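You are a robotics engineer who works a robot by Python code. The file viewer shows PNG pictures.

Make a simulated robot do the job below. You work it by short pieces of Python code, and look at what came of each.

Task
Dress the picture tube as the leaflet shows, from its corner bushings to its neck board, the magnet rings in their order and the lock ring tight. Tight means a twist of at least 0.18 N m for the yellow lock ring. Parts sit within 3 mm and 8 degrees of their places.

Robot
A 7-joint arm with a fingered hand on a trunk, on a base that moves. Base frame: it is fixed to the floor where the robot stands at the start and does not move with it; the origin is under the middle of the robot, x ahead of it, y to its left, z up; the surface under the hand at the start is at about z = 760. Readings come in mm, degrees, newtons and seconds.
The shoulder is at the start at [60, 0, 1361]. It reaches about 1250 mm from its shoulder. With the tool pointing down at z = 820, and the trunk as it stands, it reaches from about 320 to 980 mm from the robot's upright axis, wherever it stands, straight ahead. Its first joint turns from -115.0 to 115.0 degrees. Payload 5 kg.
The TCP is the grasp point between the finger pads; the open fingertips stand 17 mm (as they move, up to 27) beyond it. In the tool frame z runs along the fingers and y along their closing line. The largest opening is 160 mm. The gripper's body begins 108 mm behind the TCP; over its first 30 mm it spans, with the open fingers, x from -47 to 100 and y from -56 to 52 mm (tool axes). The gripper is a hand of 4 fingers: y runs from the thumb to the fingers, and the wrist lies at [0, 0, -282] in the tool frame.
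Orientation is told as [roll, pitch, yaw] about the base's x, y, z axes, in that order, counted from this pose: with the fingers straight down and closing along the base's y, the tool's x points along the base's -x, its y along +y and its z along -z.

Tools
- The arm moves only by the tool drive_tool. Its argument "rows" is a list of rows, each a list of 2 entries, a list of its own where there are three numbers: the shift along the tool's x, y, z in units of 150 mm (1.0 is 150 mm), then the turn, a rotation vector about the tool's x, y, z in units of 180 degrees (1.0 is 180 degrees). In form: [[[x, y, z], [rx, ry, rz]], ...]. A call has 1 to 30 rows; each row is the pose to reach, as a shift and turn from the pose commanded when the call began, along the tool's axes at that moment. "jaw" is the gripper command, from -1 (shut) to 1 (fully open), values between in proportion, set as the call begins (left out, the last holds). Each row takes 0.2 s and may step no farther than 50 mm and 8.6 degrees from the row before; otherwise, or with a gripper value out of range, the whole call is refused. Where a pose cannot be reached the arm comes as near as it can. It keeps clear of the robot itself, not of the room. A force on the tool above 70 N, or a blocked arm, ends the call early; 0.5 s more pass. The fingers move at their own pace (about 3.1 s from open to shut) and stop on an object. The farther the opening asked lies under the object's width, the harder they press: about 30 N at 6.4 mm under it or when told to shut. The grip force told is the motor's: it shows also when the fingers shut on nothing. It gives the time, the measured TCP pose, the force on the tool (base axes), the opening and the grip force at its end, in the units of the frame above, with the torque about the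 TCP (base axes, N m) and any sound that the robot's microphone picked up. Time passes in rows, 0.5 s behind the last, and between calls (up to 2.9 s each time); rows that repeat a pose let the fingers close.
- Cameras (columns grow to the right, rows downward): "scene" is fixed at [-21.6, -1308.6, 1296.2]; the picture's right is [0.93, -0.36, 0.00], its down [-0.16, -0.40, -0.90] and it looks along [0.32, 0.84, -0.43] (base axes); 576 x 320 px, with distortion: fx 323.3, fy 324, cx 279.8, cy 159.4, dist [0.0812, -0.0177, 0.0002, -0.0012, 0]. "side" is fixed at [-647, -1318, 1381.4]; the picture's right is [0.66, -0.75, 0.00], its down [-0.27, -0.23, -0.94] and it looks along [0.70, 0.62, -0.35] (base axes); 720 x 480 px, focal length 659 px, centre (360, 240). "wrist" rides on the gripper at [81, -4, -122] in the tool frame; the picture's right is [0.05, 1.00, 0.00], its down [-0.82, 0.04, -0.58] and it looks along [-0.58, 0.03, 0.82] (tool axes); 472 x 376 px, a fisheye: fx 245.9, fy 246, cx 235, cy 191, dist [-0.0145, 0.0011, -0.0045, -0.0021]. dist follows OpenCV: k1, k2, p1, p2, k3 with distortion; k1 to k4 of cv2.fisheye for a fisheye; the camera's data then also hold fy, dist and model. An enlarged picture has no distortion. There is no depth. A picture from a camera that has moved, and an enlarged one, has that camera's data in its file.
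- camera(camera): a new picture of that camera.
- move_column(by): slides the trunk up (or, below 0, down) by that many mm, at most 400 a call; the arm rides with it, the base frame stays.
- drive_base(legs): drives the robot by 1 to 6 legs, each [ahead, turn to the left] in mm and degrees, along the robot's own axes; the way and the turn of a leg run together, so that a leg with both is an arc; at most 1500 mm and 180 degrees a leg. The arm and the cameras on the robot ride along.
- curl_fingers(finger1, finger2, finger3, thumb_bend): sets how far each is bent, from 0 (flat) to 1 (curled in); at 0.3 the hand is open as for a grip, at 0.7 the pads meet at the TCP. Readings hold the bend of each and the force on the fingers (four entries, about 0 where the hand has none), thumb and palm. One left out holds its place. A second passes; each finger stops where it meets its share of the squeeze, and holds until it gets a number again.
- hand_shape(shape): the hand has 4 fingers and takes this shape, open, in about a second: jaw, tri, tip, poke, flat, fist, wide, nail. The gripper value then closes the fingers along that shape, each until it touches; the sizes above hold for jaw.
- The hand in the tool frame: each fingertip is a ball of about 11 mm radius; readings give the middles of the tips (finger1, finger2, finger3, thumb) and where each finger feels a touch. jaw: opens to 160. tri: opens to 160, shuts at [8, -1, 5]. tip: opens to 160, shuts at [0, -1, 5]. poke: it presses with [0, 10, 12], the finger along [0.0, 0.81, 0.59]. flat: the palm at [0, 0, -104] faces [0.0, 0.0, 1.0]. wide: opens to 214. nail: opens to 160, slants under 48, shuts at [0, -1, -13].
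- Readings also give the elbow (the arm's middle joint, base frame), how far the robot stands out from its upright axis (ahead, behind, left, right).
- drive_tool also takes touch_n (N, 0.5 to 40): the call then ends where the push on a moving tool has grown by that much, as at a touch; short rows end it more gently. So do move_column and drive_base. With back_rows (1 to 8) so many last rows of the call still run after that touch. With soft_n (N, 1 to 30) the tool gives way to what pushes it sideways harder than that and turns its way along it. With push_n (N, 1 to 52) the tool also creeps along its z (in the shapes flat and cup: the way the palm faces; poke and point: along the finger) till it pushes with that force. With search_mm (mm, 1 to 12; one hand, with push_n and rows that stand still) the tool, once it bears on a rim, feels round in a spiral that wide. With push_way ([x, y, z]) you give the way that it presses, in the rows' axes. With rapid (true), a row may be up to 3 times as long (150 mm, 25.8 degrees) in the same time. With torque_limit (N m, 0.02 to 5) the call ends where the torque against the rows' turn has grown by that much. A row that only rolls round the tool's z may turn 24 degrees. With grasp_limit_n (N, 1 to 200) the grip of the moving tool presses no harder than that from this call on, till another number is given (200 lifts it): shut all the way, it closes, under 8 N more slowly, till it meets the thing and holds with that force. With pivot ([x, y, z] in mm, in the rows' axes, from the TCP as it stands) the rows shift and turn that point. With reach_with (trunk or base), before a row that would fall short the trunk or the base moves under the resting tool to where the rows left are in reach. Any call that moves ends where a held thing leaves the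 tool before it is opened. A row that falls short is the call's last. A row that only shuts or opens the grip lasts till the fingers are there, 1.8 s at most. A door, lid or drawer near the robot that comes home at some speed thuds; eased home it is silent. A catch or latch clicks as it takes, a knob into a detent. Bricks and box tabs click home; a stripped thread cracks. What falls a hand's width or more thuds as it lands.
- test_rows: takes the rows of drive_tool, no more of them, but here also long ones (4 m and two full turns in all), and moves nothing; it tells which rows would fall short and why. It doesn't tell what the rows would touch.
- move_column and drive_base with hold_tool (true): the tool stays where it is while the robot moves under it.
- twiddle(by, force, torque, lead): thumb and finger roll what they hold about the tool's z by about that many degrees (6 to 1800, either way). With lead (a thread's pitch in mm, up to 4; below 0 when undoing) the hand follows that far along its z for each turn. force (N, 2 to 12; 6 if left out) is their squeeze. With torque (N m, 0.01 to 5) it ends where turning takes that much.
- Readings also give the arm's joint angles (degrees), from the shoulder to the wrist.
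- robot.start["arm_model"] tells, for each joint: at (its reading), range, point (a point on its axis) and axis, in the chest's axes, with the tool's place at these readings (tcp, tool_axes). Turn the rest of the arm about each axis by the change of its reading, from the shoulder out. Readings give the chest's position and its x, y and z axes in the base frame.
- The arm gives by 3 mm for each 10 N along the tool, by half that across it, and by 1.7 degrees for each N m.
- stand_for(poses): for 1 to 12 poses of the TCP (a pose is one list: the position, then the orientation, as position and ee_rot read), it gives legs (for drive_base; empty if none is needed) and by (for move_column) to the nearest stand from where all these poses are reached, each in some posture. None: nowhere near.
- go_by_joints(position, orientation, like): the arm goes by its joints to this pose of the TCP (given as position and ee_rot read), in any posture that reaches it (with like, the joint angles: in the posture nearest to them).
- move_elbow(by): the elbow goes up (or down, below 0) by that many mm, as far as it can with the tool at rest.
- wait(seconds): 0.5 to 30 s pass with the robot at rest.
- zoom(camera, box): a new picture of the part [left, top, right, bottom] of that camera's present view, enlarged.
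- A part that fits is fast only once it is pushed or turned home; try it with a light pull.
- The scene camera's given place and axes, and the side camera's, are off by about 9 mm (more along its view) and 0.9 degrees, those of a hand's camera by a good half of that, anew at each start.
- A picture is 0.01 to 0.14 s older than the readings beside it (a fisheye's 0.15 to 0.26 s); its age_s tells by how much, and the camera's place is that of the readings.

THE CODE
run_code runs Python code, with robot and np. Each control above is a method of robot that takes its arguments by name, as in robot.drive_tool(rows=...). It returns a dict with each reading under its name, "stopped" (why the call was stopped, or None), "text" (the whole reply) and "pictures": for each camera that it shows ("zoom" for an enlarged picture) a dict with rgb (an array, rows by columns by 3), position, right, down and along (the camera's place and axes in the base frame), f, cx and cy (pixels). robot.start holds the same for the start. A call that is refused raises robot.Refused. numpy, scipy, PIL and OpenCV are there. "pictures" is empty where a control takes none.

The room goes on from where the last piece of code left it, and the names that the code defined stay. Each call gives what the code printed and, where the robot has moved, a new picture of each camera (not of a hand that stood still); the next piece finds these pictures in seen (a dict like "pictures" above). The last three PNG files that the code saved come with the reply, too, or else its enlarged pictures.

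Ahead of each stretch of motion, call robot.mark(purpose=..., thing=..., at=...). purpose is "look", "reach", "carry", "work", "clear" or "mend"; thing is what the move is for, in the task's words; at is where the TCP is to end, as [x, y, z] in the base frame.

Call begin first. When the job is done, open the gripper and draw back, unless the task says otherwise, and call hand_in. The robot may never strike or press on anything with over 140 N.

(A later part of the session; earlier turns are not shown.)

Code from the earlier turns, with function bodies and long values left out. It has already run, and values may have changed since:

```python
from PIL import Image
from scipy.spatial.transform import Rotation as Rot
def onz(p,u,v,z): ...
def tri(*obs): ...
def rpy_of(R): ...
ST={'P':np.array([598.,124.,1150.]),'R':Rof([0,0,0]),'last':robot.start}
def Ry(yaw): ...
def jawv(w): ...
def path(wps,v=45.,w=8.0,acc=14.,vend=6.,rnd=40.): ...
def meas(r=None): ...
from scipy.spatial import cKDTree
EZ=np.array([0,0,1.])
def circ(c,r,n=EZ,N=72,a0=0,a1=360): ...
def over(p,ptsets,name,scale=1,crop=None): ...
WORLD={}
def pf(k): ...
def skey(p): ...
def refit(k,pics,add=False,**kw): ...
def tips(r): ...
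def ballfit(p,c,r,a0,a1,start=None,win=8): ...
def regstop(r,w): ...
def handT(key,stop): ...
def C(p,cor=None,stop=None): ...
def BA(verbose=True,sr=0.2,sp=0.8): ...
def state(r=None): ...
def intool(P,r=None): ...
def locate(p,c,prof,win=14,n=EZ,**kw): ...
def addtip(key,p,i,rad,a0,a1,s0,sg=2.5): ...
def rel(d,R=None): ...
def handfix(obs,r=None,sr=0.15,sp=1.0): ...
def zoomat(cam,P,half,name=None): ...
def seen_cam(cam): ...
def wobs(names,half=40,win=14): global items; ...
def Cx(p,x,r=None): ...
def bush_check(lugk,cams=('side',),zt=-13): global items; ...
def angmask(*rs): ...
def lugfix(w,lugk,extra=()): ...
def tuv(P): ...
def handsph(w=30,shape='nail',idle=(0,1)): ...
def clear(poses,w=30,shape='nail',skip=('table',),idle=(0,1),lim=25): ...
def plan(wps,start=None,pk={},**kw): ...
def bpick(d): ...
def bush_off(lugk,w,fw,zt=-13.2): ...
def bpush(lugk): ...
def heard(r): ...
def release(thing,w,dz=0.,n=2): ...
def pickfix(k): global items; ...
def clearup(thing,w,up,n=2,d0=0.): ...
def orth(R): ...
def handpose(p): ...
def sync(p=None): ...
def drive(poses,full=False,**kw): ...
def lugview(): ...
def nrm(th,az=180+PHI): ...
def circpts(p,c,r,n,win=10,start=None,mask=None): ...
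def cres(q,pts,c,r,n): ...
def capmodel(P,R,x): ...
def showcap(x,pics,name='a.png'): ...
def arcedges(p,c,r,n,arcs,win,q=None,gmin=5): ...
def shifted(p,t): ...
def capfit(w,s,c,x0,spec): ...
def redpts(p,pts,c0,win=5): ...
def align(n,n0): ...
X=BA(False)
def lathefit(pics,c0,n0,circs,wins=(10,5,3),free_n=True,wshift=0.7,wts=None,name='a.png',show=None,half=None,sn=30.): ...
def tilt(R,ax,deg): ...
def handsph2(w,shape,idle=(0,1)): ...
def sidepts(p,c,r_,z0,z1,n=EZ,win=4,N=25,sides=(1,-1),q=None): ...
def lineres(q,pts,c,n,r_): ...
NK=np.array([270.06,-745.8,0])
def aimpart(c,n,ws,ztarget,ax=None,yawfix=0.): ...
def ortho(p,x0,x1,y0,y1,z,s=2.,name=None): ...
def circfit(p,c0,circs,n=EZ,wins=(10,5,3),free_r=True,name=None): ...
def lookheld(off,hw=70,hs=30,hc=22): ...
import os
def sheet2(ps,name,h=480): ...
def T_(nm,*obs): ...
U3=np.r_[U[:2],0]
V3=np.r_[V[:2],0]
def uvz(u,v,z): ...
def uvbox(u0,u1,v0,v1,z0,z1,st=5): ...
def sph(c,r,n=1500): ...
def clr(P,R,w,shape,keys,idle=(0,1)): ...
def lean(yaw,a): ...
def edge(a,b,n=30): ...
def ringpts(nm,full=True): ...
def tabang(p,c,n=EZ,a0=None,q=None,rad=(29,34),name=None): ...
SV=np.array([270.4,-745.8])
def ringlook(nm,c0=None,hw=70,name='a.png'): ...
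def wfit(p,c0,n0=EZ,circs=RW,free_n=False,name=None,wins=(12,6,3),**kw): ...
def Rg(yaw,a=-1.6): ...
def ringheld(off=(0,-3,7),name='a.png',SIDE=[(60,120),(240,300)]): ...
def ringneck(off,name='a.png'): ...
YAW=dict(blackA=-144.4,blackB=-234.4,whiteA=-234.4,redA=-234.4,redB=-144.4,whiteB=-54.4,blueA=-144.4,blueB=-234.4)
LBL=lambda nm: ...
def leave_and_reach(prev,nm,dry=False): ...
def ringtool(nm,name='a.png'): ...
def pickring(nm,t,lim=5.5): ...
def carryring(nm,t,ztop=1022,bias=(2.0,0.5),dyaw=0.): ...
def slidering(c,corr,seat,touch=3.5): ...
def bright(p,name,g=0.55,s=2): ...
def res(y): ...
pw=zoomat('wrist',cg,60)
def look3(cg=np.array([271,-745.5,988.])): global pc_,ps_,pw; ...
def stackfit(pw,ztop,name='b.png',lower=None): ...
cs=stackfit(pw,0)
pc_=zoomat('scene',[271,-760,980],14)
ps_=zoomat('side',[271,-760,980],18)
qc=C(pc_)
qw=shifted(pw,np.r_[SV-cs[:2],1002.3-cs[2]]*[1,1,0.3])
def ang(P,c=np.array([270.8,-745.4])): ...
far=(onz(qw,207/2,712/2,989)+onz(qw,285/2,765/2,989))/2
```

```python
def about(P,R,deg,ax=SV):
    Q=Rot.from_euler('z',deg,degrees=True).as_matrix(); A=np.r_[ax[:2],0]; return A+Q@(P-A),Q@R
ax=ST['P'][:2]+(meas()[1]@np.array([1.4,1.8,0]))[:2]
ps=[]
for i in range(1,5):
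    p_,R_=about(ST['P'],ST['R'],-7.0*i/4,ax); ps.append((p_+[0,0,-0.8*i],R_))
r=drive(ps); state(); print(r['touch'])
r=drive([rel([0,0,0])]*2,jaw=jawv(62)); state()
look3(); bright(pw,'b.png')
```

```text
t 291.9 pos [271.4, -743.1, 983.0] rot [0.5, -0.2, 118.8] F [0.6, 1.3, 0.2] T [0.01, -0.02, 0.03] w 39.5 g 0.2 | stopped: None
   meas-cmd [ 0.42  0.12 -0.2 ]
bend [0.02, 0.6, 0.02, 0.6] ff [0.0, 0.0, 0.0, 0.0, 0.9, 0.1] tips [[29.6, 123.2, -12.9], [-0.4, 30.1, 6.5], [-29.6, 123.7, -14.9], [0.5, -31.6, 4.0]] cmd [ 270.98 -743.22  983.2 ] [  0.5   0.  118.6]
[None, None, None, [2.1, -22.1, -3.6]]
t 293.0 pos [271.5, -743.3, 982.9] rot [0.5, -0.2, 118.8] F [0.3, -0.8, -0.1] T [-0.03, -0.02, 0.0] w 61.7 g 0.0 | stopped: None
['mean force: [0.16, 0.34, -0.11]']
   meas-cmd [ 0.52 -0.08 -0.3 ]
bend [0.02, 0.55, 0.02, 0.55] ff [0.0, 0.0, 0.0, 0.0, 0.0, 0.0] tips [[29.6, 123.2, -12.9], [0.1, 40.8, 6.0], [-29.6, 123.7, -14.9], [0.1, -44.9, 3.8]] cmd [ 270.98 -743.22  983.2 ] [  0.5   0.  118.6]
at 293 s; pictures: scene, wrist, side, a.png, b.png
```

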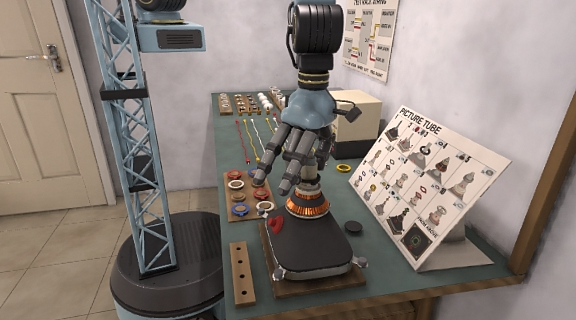

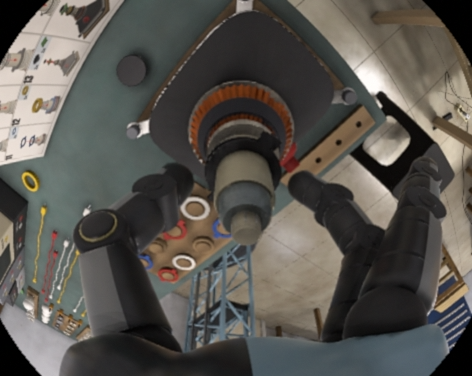

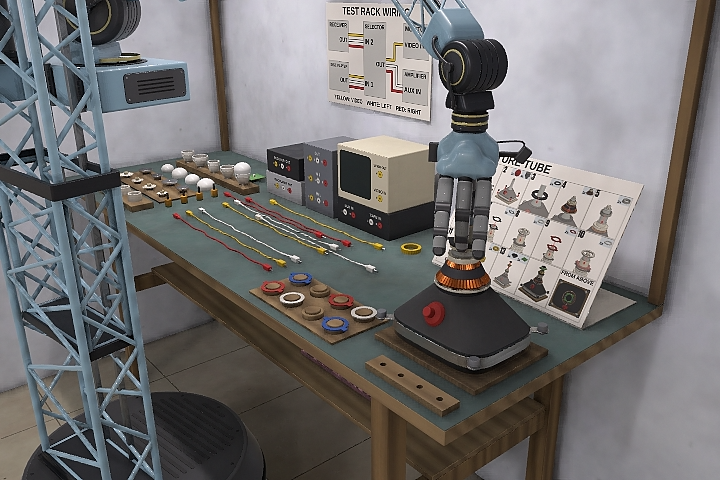

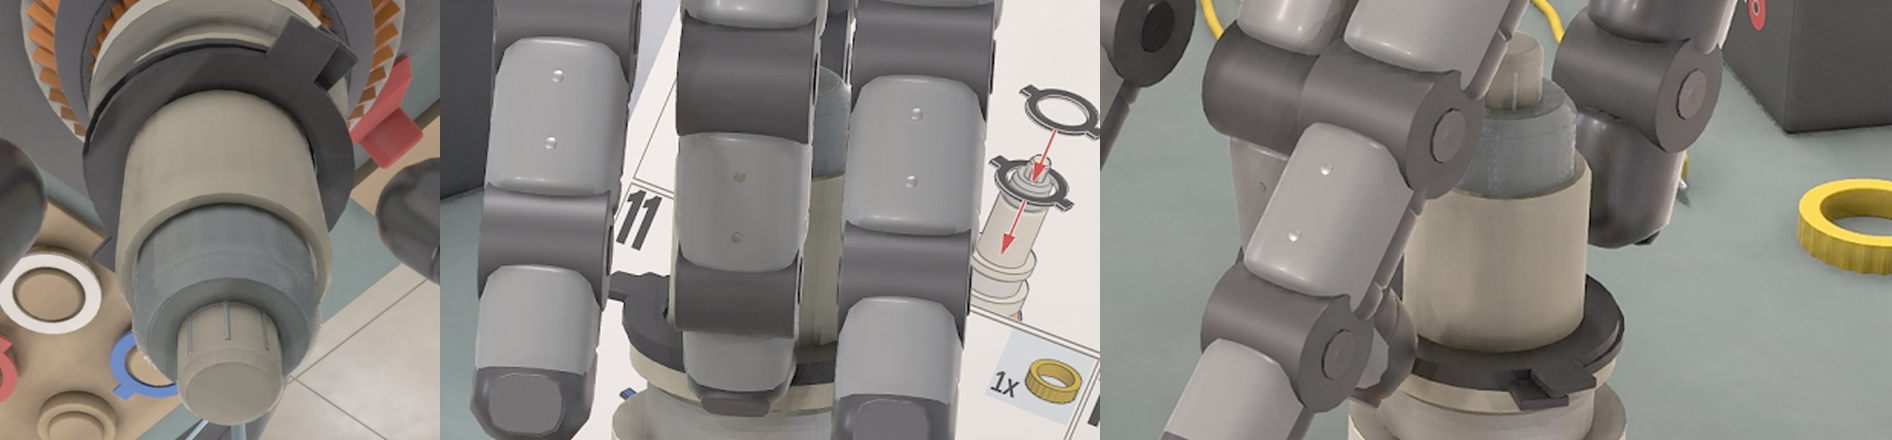

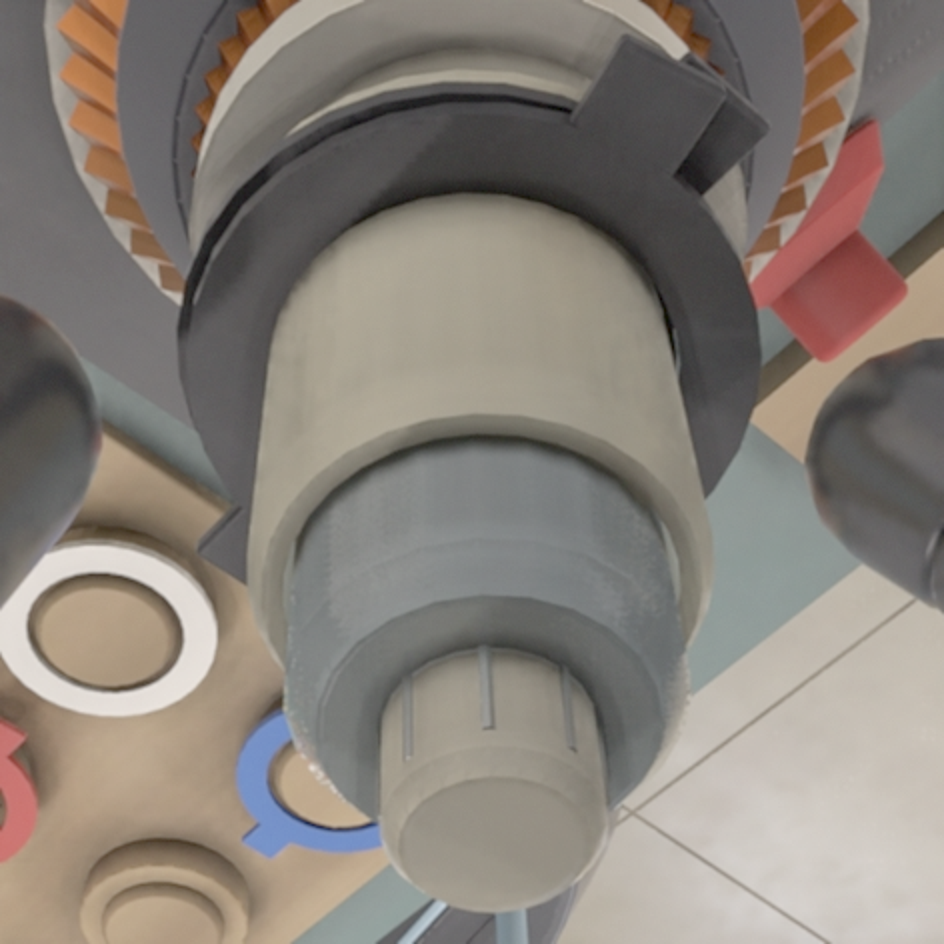

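```python
cs=stackfit(pw,0); qw=C(pw); dzs=cs[2]-1002.3; print(cs,intool(cs))
for nm,w_,z in (('upper',[(627,37),(727,93)],969.1),('lower',[(690,58),(770,130)],966.7)):
    M=np.mean([onz(qw,a[0]/2,a[1]/2,z+1.5) for a in w_],0); print(nm,M,ang(M,cs[:2]+[0.4,0.4]))
R1=Rg(-144.4,-0.5); P1=np.r_[np.array([271.0,-745.3])+[1.5,0.5],992]+R1@np.array([0,2,0])
robot.mark(purpose='mend',thing='black magnet ring',at=[*P1[:2].round().tolist(),974])
ps=path([(ST['P']+[0,-1,9],Rg(-236,-0.5)),(P1,R1)],v=45,w=8,acc=20,vend=15,rnd=10); print(len(ps))
r=drive(ps,jaw=jawv(57)); state(); look3(); cs=stackfit(pw,0); print(cs,intool(cs)); bright(pw,'b.png')
```

```text
[ 272.51 -748.58 1007.  ] [  6.05   0.72 -22.53]
upper [ 271.59 -778.73  970.6 ] (np.float64(6.9), np.float64(30.6))
lower [ 265.43 -778.35  968.2 ] (np.float64(-4.5), np.float64(31.1))
14
t 296.2 pos [273.9, -747.4, 991.1] rot [0.1, -0.2, -144.3] F [0.2, 0.9, 0.4] T [0.0, 0.05, -0.03] w 56.1 g 0.1 | stopped: None
   meas-cmd [ 0.24 -0.97 -0.92]
bend [0.02, 0.56, 0.01, 0.56] ff [0.0, 0.1, 0.1, 0.0, 0.1, 0.0] tips [[29.6, 123.2, -12.9], [0.9, 38.8, 6.8], [-29.6, 125.1, -15.4], [0.7, -41.1, 4.5]] cmd [ 273.66 -746.43  992.02] [   0.5    0.  -144.4]
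[ 271.38 -745.92 1001.4 ] [-1.41 -2.56 -9.37]
at 296 s; pictures: scene, wrist, side, a.png, b.png
```

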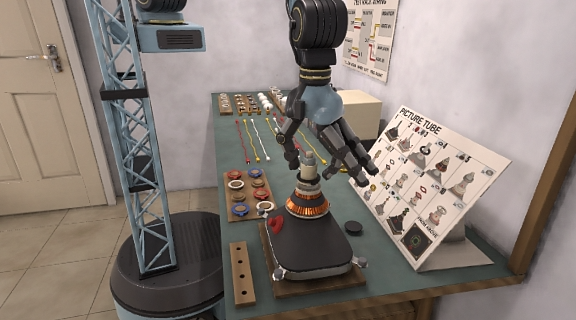

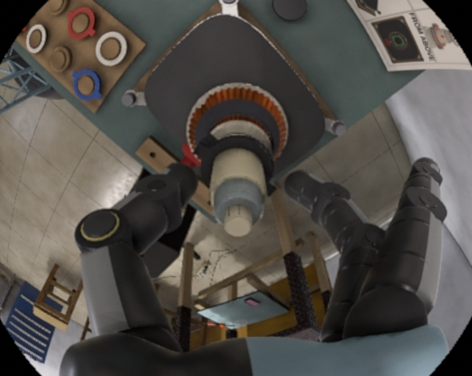

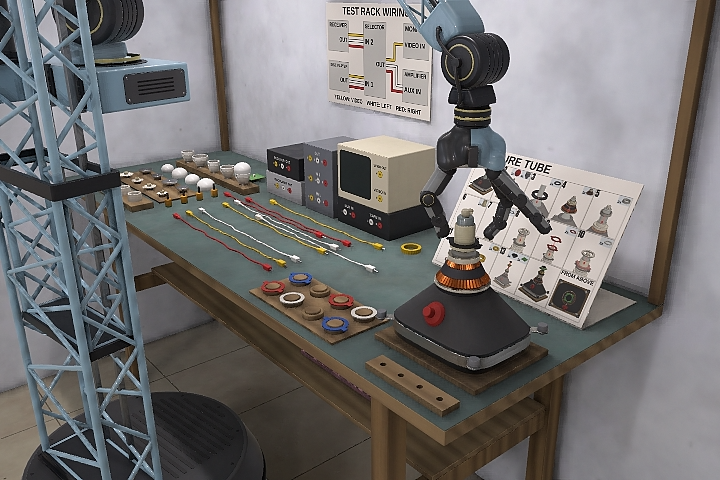

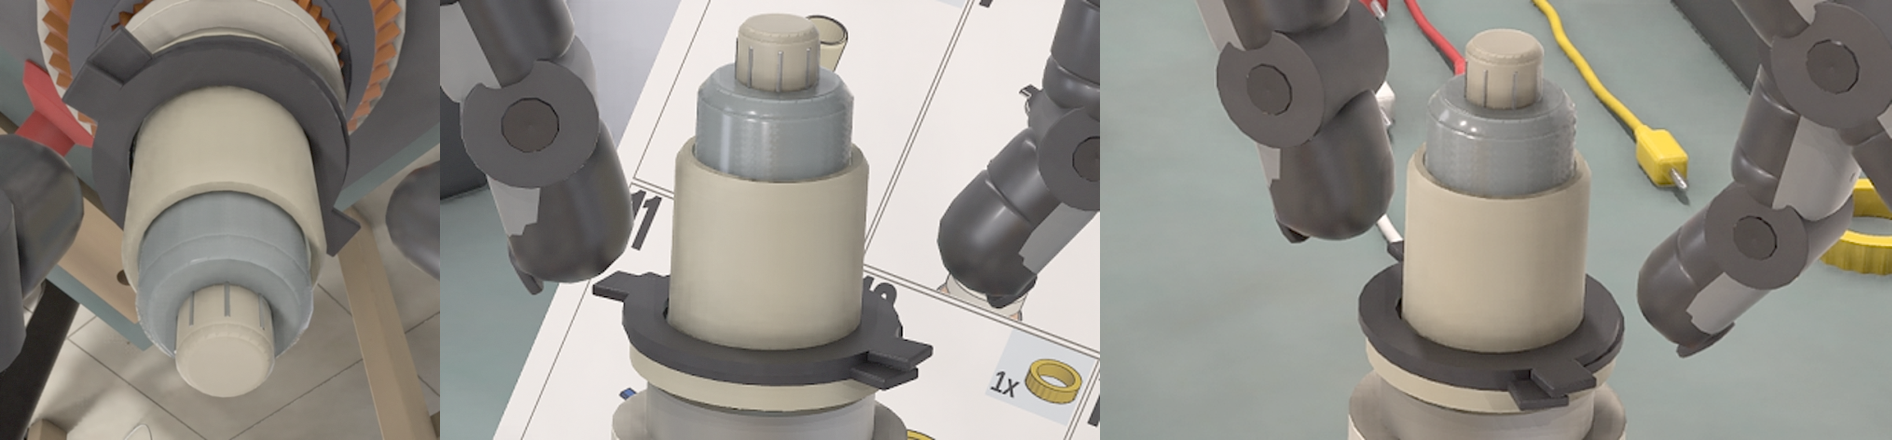

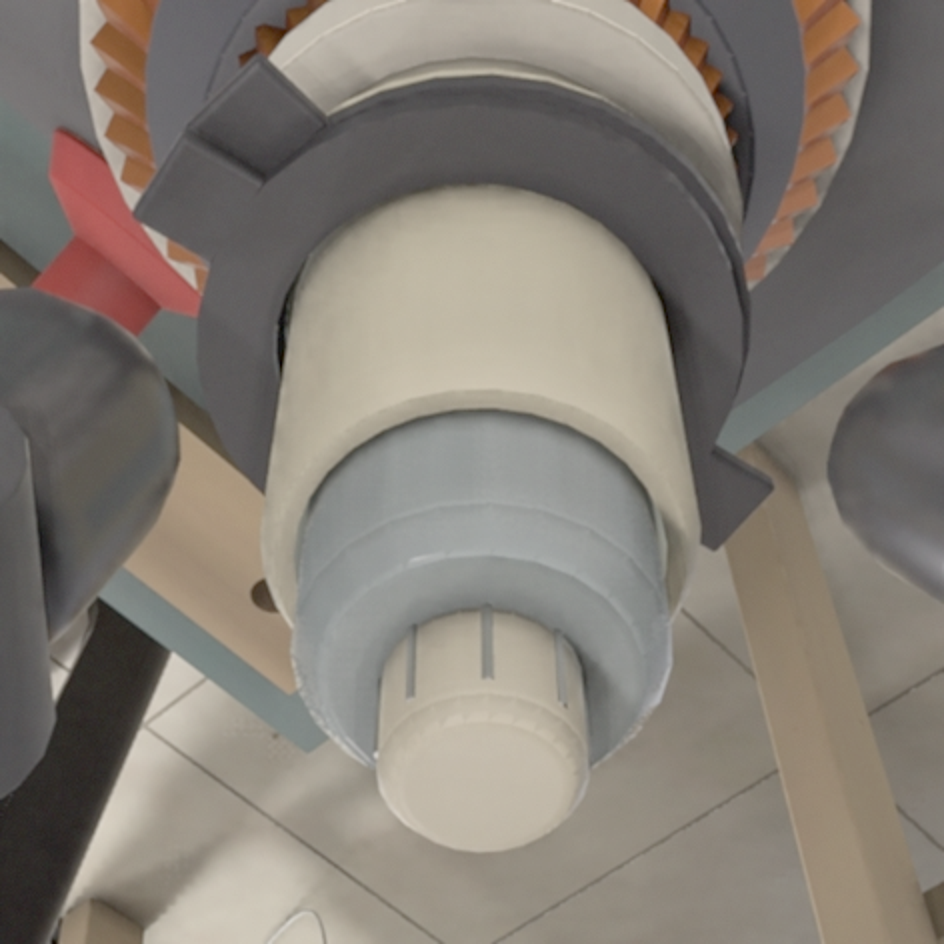

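```python
def tabmodel(c,a,L=34.6,W=5.):
    d=np.cos(np.radians(a))*V3-np.sin(np.radians(a))*U3; e=np.cross(EZ,d); out=[]
    for s in (1,-1):
        out+=[edge(c+s*d*25.6+e*W,c+s*d*L+e*W,7),edge(c+s*d*25.6-e*W,c+s*d*L-e*W,7),edge(c+s*d*L+e*W,c+s*d*L-e*W,8)]
    return np.vstack(out)
def tabview(angs,c=(270.9,-745.3),name='a.png',zc=970):
    a=zoomat('side',[271,-745.5,zc],17); b=zoomat('scene',[271,-745.5,zc],14)
    E=[tabmodel(np.r_[c,z],t) for z,t in angs]+[circ(np.r_[c,angs[-1][0]],26,N=60)]
    ims=[]
    for p in (a,b):
        q=dict(p); q['rgb']=(255*(p['rgb']/255.)**0.65).astype(np.uint8); ims.append({'rgb':np.array(over(q,E,None,1.3 if p is a else 1.95))})
    sheet2(ims,name,624); return a,b
a,b=tabview([(966.7,0),(969.1,11)])
```

```text
at 296 s; pictures: none, as the robot has not moved
```

View a.png

```text
The path a.png is not an absolute path, it should start with `/`. Maybe you meant /a.png?
```

```python
print(os.getcwd()); a,b=tabview([(966.7,0),(969.1,11)],name='b.png')
Image.open('b.png').save('c.png')
```

```text
/workdir/runs/start0
at 296 s; pictures: none, as the robot has not moved
```

```python
def tabview(angs,c=(270.9,-745.3),name='a.png',zc=970):
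    a=zoomat('side',[271,-745.5,zc],17); b=zoomat('scene',[271,-745.5,zc],14)
    E=[tabmodel(np.r_[c,z],t) for z,t in angs]+[circ(np.r_[c,angs[-1][0]],26,N=60)]
    ims=[]
    for p in (a,b):
        q=dict(p); q['rgb']=(255*(p['rgb']/255.)**0.65).astype(np.uint8); im=np.array(over(q,E,None,1.3 if p is a else 1.95)); W=im.shape[1]; ims.append({'rgb':im[:,W//2-400:W//2+400]})
    sheet2(ims,name,624); return a,b
a,b=tabview([(966.7,0),(969.1,11)])
```

```text
at 296 s; pictures: a.png
```

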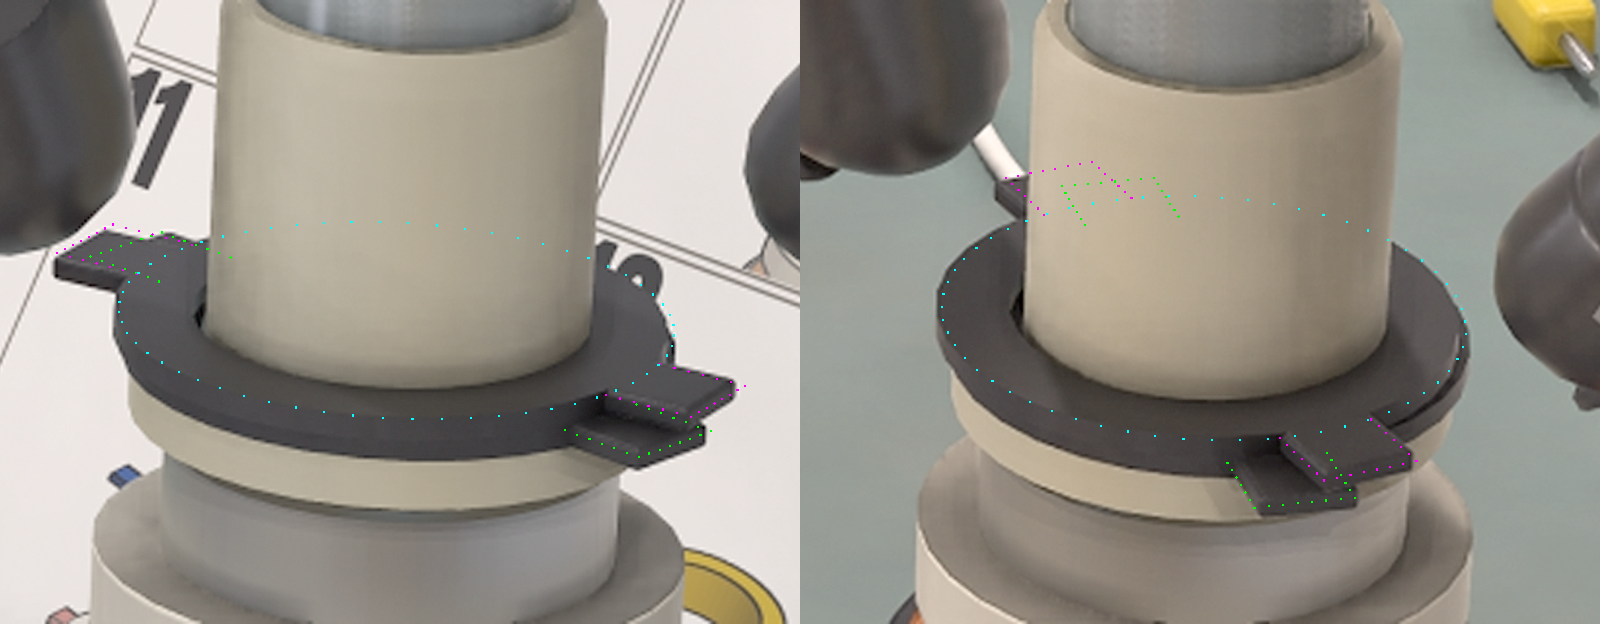

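```python
Pm,Rm=meas(); P1=ST['P']+np.r_[(Rm@np.array([-1.5,-1.2,0]))[:2],-17.5]; R1=ST['R']
ax=(P1+R1@np.array([0.5,-1.2,0]))[:2]
ps=[(ST['P']*0.6+P1*0.4,R1),(ST['P']*0.2+P1*0.8,R1),about(P1,R1,-2,ax)]+[about(P1,R1,a_,ax) for a_ in (-6,-9,-11.5,-14,-16,-18)]
r=drive(ps); state(); print(r['touch'])
a,b=tabview([(966.7,0),(969.1,3.5)]); sync(); bright(zoomat('wrist',[271,-745.5,975],60),'b.png')
```

```text
t 298.4 pos [271.8, -746.9, 973.9] rot [0.5, -0.1, -162.6] F [-0.4, 0.9, 0.0] T [0.02, -0.01, -0.02] w 56.1 g 0.0 | stopped: None
   meas-cmd [ 0.46 -0.55 -0.62]
bend [0.02, 0.56, 0.01, 0.56] ff [0.1, 0.1, 0.0, 0.0, 0.0, 0.0] tips [[29.6, 123.2, -12.9], [0.9, 38.8, 6.8], [-29.6, 125.1, -15.4], [0.7, -41.1, 4.5]] cmd [ 271.34 -746.35  974.52] [   0.5    0.  -162.4]
Traceback (most recent call last):
  File "code179", line 4, in <module>
    r=drive(ps); state(); print(r['touch'])
                                ~^^^^^^^^^
KeyError: 'touch'
at 298 s; pictures: scene, wrist, side
```

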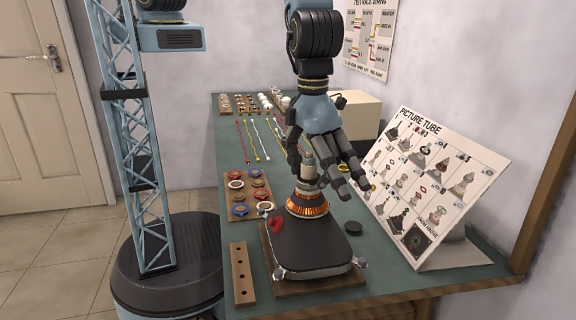

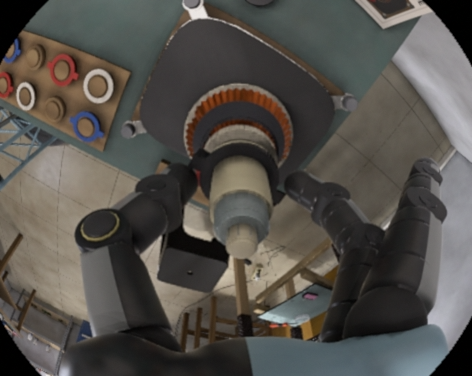

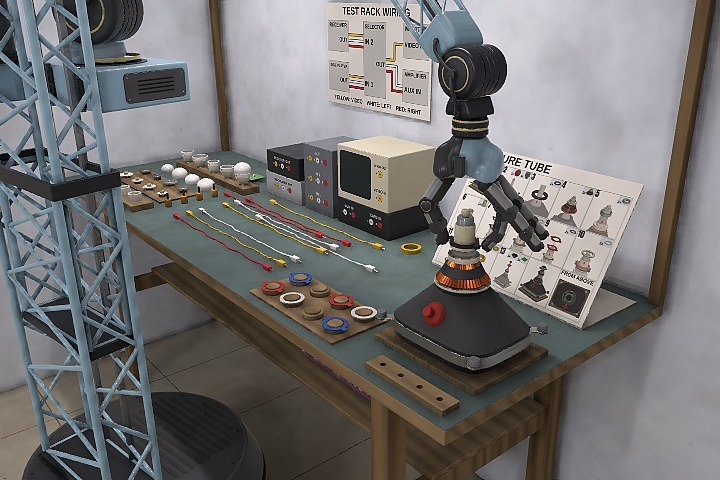

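```python
a,b=tabview([(966.7,0),(969.1,3.5)]); sync(); bright(zoomat('wrist',[271,-745.5,975],60),'b.png')
```

```text
at 298 s; pictures: a.png, b.png
```

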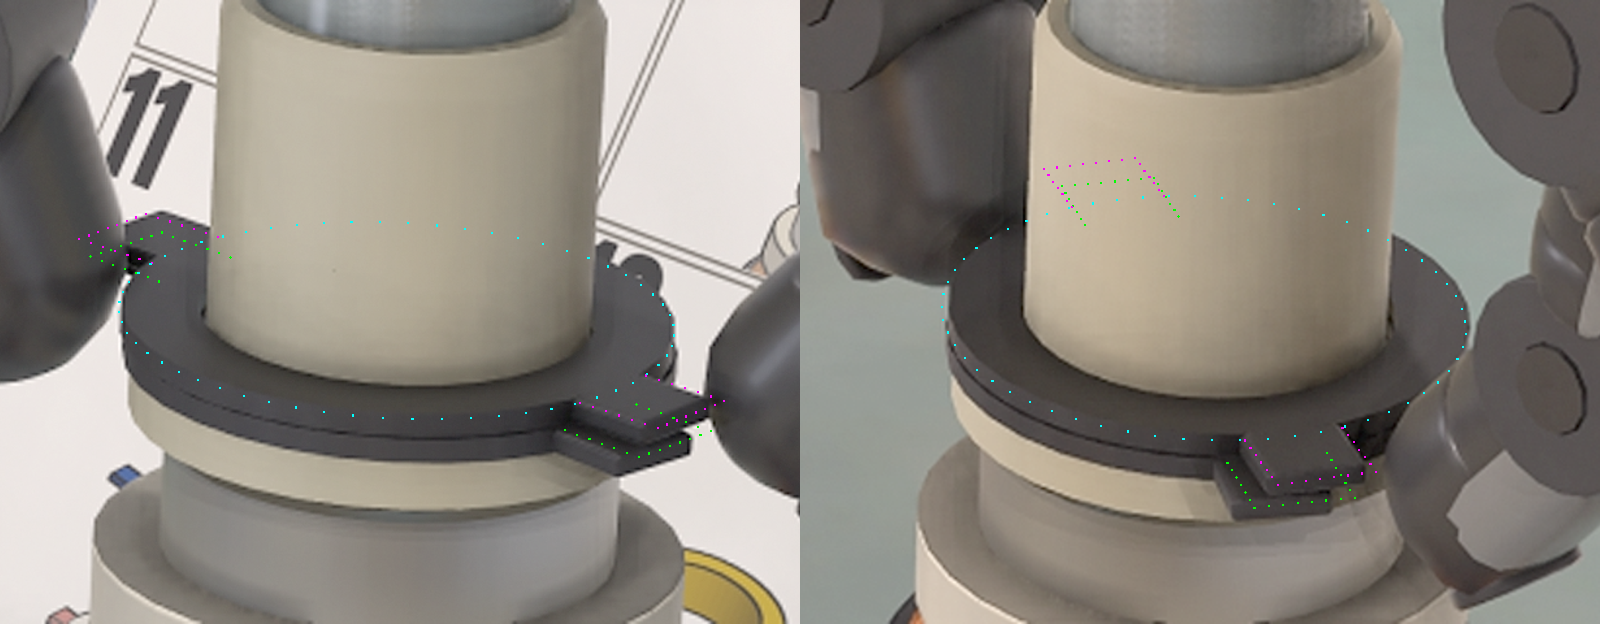

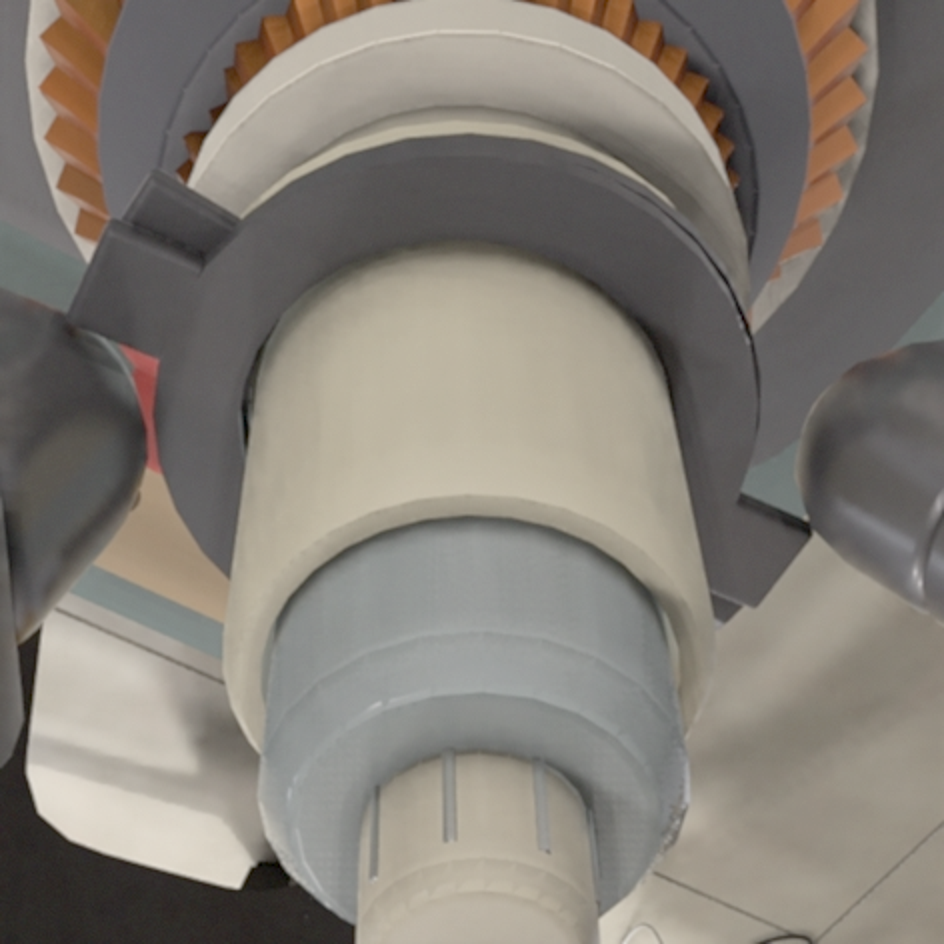

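```python
YAW.update(whiteB=-54.4,redB=-54.4,redA=-54.4,whiteA=-234.4,blueB=-234.4,blueA=-144.4)
def leave_and_reach(prev,nm,y0=None,first=None,bias=(0,0)):
    y0=YAW[prev] if y0 is None else y0; y1=YAW[nm]; R1=Rg(y1,-0.5); tg=np.r_[X[nm][:2]+bias,803]+R1[:,1]*2.2
    first=first or [(ST['P']+[0,0,0.5],ST['R'])]*2; top=np.r_[ST['P'][:2],1056]
    sv=dict(ST); ST['P'],ST['R']=first[-1]; up=path([(top,Ry(y0))],acc=9,vend=30); ST.update(sv)
    mix=lambda t:Ry(y0+(y1-y0)*t)
    wps=[(top+np.r_[(tg-top)[:2]*0.35,14],mix(0.25)),(np.r_[(top+(tg-top)*0.85)[:2],990],mix(0.65)),(np.r_[tg[:2],880],R1),(tg,R1)]
    ps=plan(wps,start=(top,Ry(y0)),pk=dict(v=45,acc=20,rnd=45,vend=5),shape='tip',w=62,lim=14,idle=(0,),skip=('table','ringboard','r_'+nm))
    sv=dict(ST); ST['P'],ST['R']=top,Ry(y0); dense=path(wps,v=11,w=2,acc=20,rnd=45); ST.update(sv)
    cl=clear(dense,w=62,shape='tip',idle=(0,),skip=('table','ringboard','r_'+nm),lim=8); assert not cl,cl
    robot.mark(purpose='clear',thing=LBL(prev),at=top.round().tolist())
    r=drive(first+up,jaw=jawv(62))
    if r['stopped']: return
    robot.mark(purpose='reach',thing=LBL(nm),at=[*tg[:2].round().tolist(),784])
    r=drive(ps); state()
    WORLD['r_'+prev]=ringpts(prev,False)
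first=[about(ST['P'],ST['R'],4,ax),about(ST['P']+[0,0,2],ST['R'],8,ax)]
leave_and_reach('blackB','whiteB',y0=-135,first=first,bias=(1.5,1.0))
c,t=ringtool('whiteB',name='b.png'); a,b=tabview([(966.7,-3),(969.1,2)])
```

```text
14 rows {}
t 300.2 pos [271.0, -746.9, 1057.7] rot [-0.2, -0.2, -134.9] F [0.0, -0.5, -1.1] T [0.02, 0.01, 0.04] w 61.9 g 0.1 | stopped: None
   meas-cmd [-0.34 -0.55  1.7 ]
t 303.6 pos [240.0, -541.8, 803.8] rot [0.6, 0.2, -54.4] F [-0.4, 0.2, -0.2] T [0.02, -0.03, 0.0] w 61.9 g 0.2 | stopped: None
   meas-cmd [ 0.7  -0.55  0.78]
bend [0.02, 0.55, 0.01, 0.54] ff [0.0, 0.1, 0.0, 0.0, 0.0, 0.0] tips [[29.6, 123.2, -12.9], [0.0, 41.6, 6.7], [-29.6, 125.1, -15.4], [0.4, -43.8, 4.0]] cmd [ 239.3  -541.25  803.02] [  0.5  -0.  -54.4]
whiteB [ 236.01 -542.48  777.95] in tool [-0.59 -4.36 25.47]
at 304 s; pictures: scene, wrist, side, b.png, a.png
```

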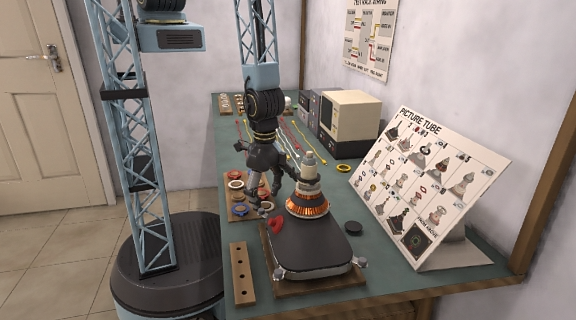

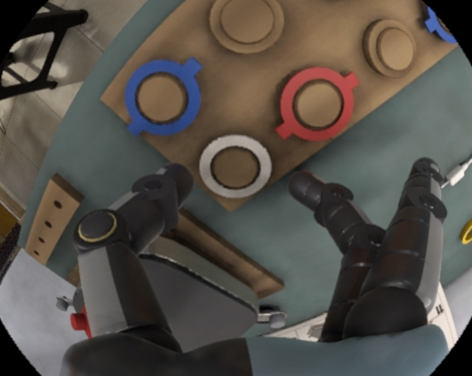

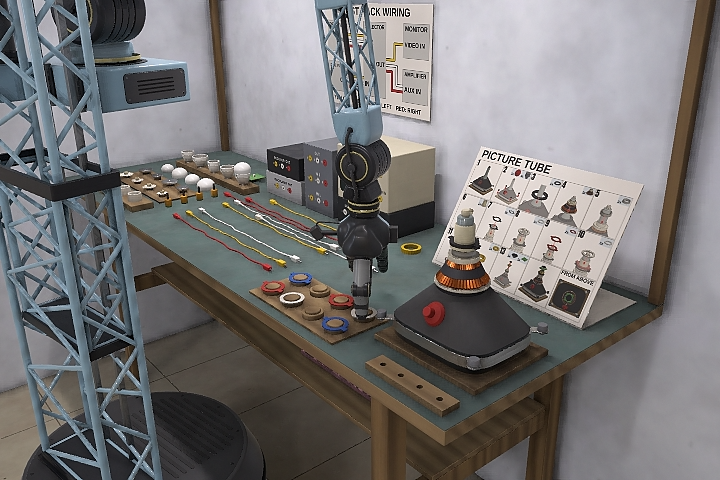

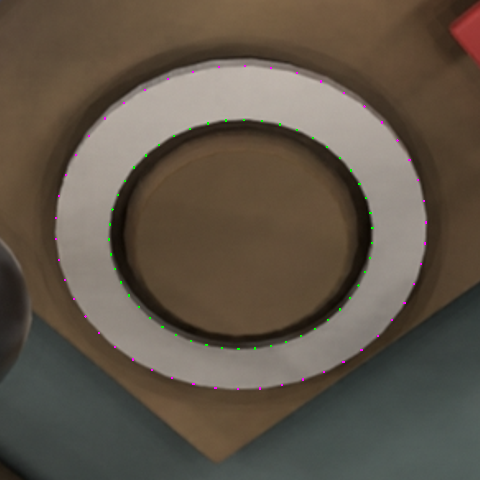

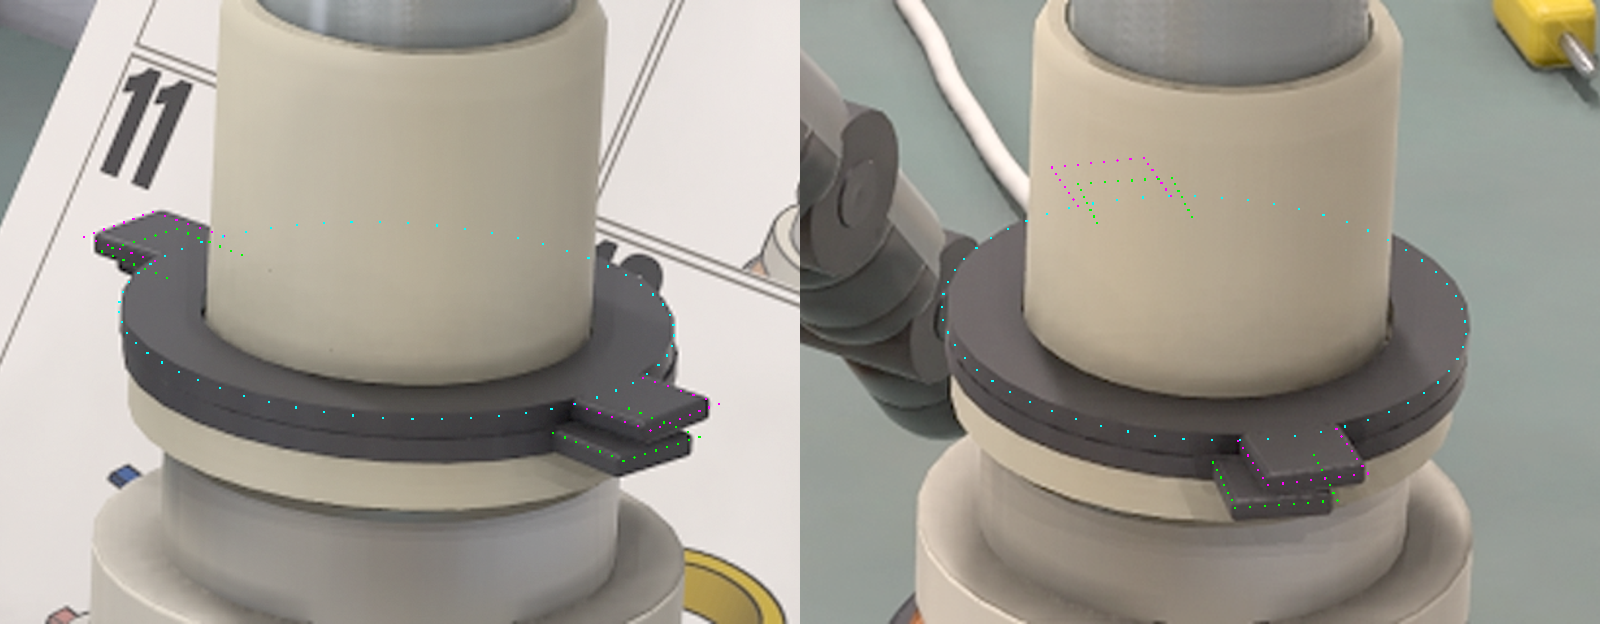

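```python
def pickring(nm,t,lim=5.5,edge=False):
    Pm,Rm=meas(); d=Rm@np.array([t[0],t[1]+2.0,0]); P0=ST['P']+np.r_[d[:2],0]; R_=ST['R']
    zt=ST['P'][2]-(t[2]-6.1); z0=ST['P'][2]
    zs=[z0-2,z0-6,zt+8,zt+4.5,zt+2,zt+0.5]+([zt-0.3] if edge else [zt-1,zt-2.4,zt-3.8])
    r=drive([(np.r_[P0[:2],z],R_) for z in zs],touch_n=2.0); state(); print(r.get('touch'))
    c,t=ringtool(nm)
    ok=abs(t[0])<2.2 and abs(t[1]+2)<3 and 5<t[2]<7.3
    if not ok: print('NOT CLOSED'); return c,t
    r=drive([rel([0,0,0])]*4,jaw=-1,grasp_limit_n=lim); state(); print(r.get('touch'))
    return ringtool(nm)
c,t=pickring('whiteB',t,edge=True)
```

```text
t 305.7 pos [236.3, -543.9, 784.5] rot [0.7, 0.2, -54.4] F [-0.1, 0.2, 0.7] T [0.03, -0.01, 0.02] w 61.8 g 0.0 | stopped: stopped in row 7: the force on the tool changed by as much as was asked; the commanded pose now lies on the row's line, as far along as the tool got
   meas-cmd [-1.42 -0.79  0.  ]
bend [0.02, 0.54, 0.01, 0.54] ff [0.1, 0.7, 0.0, 0.0, 0.1, 0.0] tips [[29.6, 123.2, -12.9], [-0.1, 42.1, 7.5], [-29.6, 125.1, -15.4], [0.4, -43.8, 4.0]] cmd [ 237.72 -543.11  784.5 ] [  0.5  -0.  -54.4]
[None, [-3.0, 42.3, 19.2], None, None]
whiteB [ 234.9  -543.99  779.68] in tool [-0.95 -1.    6.1 ]
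t 307.0 pos [236.3, -543.9, 784.7] rot [0.5, 0.2, -54.4] F [0.1, 0.4, 0.8] T [-0.06, 0.03, 0.01] w 46.1 g 5.3 | stopped: None
['mean force: [0.09, 0.12, 1.28]']
   meas-cmd [-1.42 -0.79  0.2 ]
bend [0.09, 0.59, 0.07, 0.58] ff [0.0, 4.4, 0.1, 0.1, 5.1, 0.1] tips [[29.5, 116.3, -6.6], [0.1, 32.4, 6.1], [-30.0, 119.2, -9.7], [0.3, -36.7, 4.0]] cmd [ 237.72 -543.11  784.5 ] [  0.5  -0.  -54.4]
[None, [0.2, 23.6, 5.9], None, [-1.0, -29.2, 8.5]]
whiteB [ 235.39 -543.56  779.76] in tool [-0.92 -0.38  6.23]
at 307 s; pictures: scene, wrist, side, a.png
```

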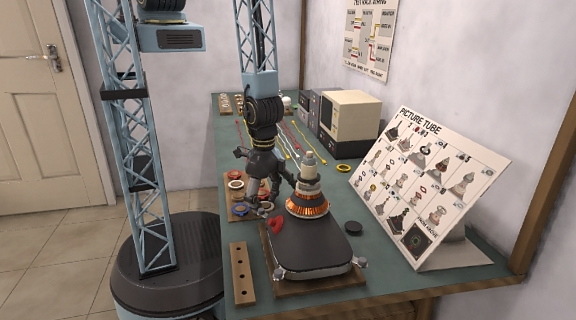

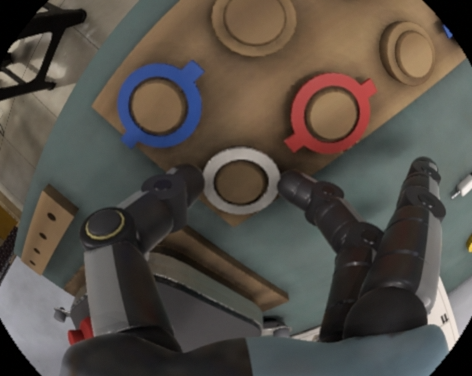

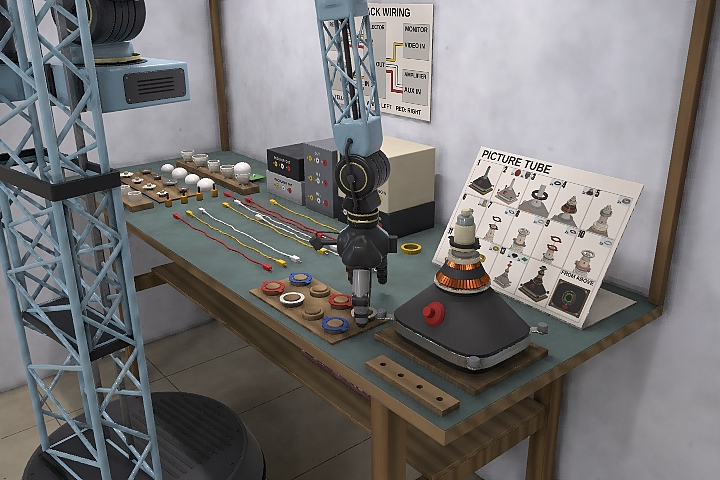

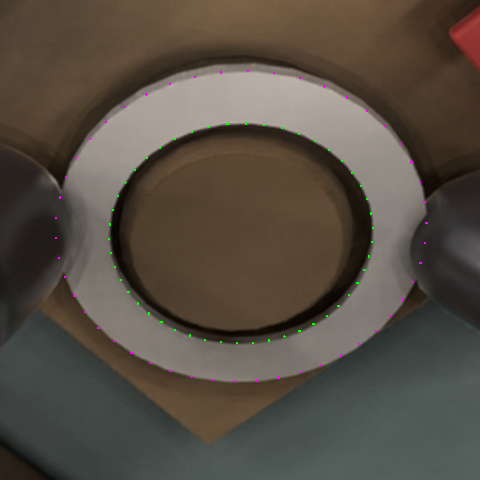

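```python
def carryring(nm,t,ztop=1008.5,bias=(2.0,0.3),dyaw=0.):
    R0=ST['R']; R_=Rot.from_euler('z',dyaw,degrees=True).as_matrix()@R0; off=np.array(t)+[0,0,0.6]
    Pn=np.r_[SV+bias,ztop]-R_@off; P0=ST['P'].copy()
    first=[(P0+[0,0,z],R0) for z in (3,9,19)]
    L=np.linalg.norm((Pn-P0)[:2]); mid=P0+(Pn-P0)*(1-min(170,L*0.75)/L)
    wps=[(np.r_[P0[:2],880],R0),(np.r_[mid[:2],1062],R_),(np.r_[Pn[:2],1080],R_),(Pn,R_)]
    ps=plan(wps,start=first[-1],pk=dict(v=45,acc=12,rnd=40,vend=3),shape='tip',w=47,lim=10,skip=('table','ringboard','neck','sleeve','r_'+nm))
    sv=dict(ST); ST['P'],ST['R']=first[-1]; dense=path(wps,v=10,acc=10,rnd=40); ST.update(sv)
    T=cKDTree(np.vstack([WORLD[k] for k in ('neck','sleeve','yoke','funnel','lug-+')])); S=handsph(47,'tip')
    pre=[(p,R) for p,R in dense if np.linalg.norm((p-Pn)[:2])>1]
    a=min(T.query(np.vstack([circ(p+R@off,r_,N=24) for r_ in (18.5,26,36)]))[0].min() for p,R in pre); b=min((T.query(p+S[:,:3]@R.T)[0]-S[:,3]).min() for p,R in pre)
    print('clear ring',round(a,1),'hand',round(b,1)); assert a>10 and b>8
    robot.mark(purpose='carry',thing=LBL(nm),at=[270,-746,980])
    r=drive(first+ps); state(); print(r.get('touch')); return off
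LR=[(-22,22),(158,202)]
def ringoff(off,name='a.png'):
    cg,pics=lookheld(off,hw=70,hs=22,hc=20); Pm,Rm=meas()
    yaw=rpy_of(Rm)[2]; side_on=abs((yaw+144.4+90)%180-90)<30
    circs=[(2,26.05,0,[(30,60),(120,150),(215,325)]),(2,18.55,0,[(150,390)]),(0,18.55,0,[(-10,190)] if side_on else [(-15,40),(140,195)]),(0,26.05,0,[(205,225),(315,335)] if side_on else [(175,230),(310,365)]),(0,26.05,-2.4,[(35,145)] if side_on else [(0,55),(125,180)]),(1,18.55,0,[(-10,190)]),(1,26.05,0,[(180,225),(315,360)]),(1,26.05,-2.4,[(0,180)])]
    c,n,ws=lathefit(pics,cg,EZ,circs,wins=(12,7,4,2),name=name,show=[(26.05,0),(18.55,0),(26.05,-2.4)],half=42,sn=4)
    pw=pics[2]; c0=np.r_[SV,1002.3]-ws
    cs,rr=circfit(pw,c0,[(7.8,1026.2-1002.3,[(0,180)]),(7.8,1021-1002.3,[(-15,15),(165,195)]),(14.4,1013.3-1002.3,[(-20,40),(140,200)])],wins=(10,5,3))
    dw=Rm.T@np.r_[(c-ws-cs)[:2]-(SV-NK[:2]),0]; df=Rm.T@np.r_[c[:2]-SV,0]
    e=np.array([df[0]*0.75+dw[0]*0.25,dw[1]*0.8+df[1]*0.2,0]) if not side_on else np.array([df[0]*0.5+dw[0]*0.5,dw[1]*0.5+df[1]*0.5,0])
    over(pw,[circ(cs+EZ*23.9,rr[0]),circ(cs+EZ*11,rr[2]),circ(c-ws,18.55,n)],'b.png',1.5)
    print('ring',c,n.round(3),'ws',ws,'tool',intool(c-ws),'| off wrist',dw[:2],'fixed',df[:2],np.round(rr,2),'use',e[:2]); return c,n,ws,pics,(Rm@e)[:2]
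off=carryring('whiteB',t,bias=(1.5,0.3))
c,n,ws,pics,e=ringoff(off)
```

```text
14 rows {}
clear ring 33.8 hand 24.8
t 310.7 pos [271.4, -745.4, 1014.6] rot [0.7, 0.3, -54.4] F [1.1, -0.3, -0.3] T [0.02, 0.03, 0.0] w 45.9 g 5.6 | stopped: None
   meas-cmd [-0.22 -0.83 -0.73]
bend [0.15, 0.59, 0.25, 0.58] ff [0.0, 4.8, 0.0, 0.0, 4.5, 0.1] tips [[30.4, 107.8, -0.9], [0.1, 32.4, 6.1], [-29.7, 97.3, 3.1], [0.1, -35.7, 3.6]] cmd [ 271.62 -744.57 1015.33] [  0.5  -0.  -54.4]
[None, [0.8, 23.6, 6.2], None, [0.0, -26.5, 7.7]]
ring [ 271.52 -746.12 1008.69] [-0.02 -0.02  1.  ] ws [-0.2   0.12  0.08] tool [-0.96 -0.91  6.28] | off wrist [-3.77  0.46] fixed [-0.91  0.72] [ 8.96  7.41 14.01] use [-1.63  0.51]
at 311 s; pictures: scene, wrist, side, a.png, b.png
```

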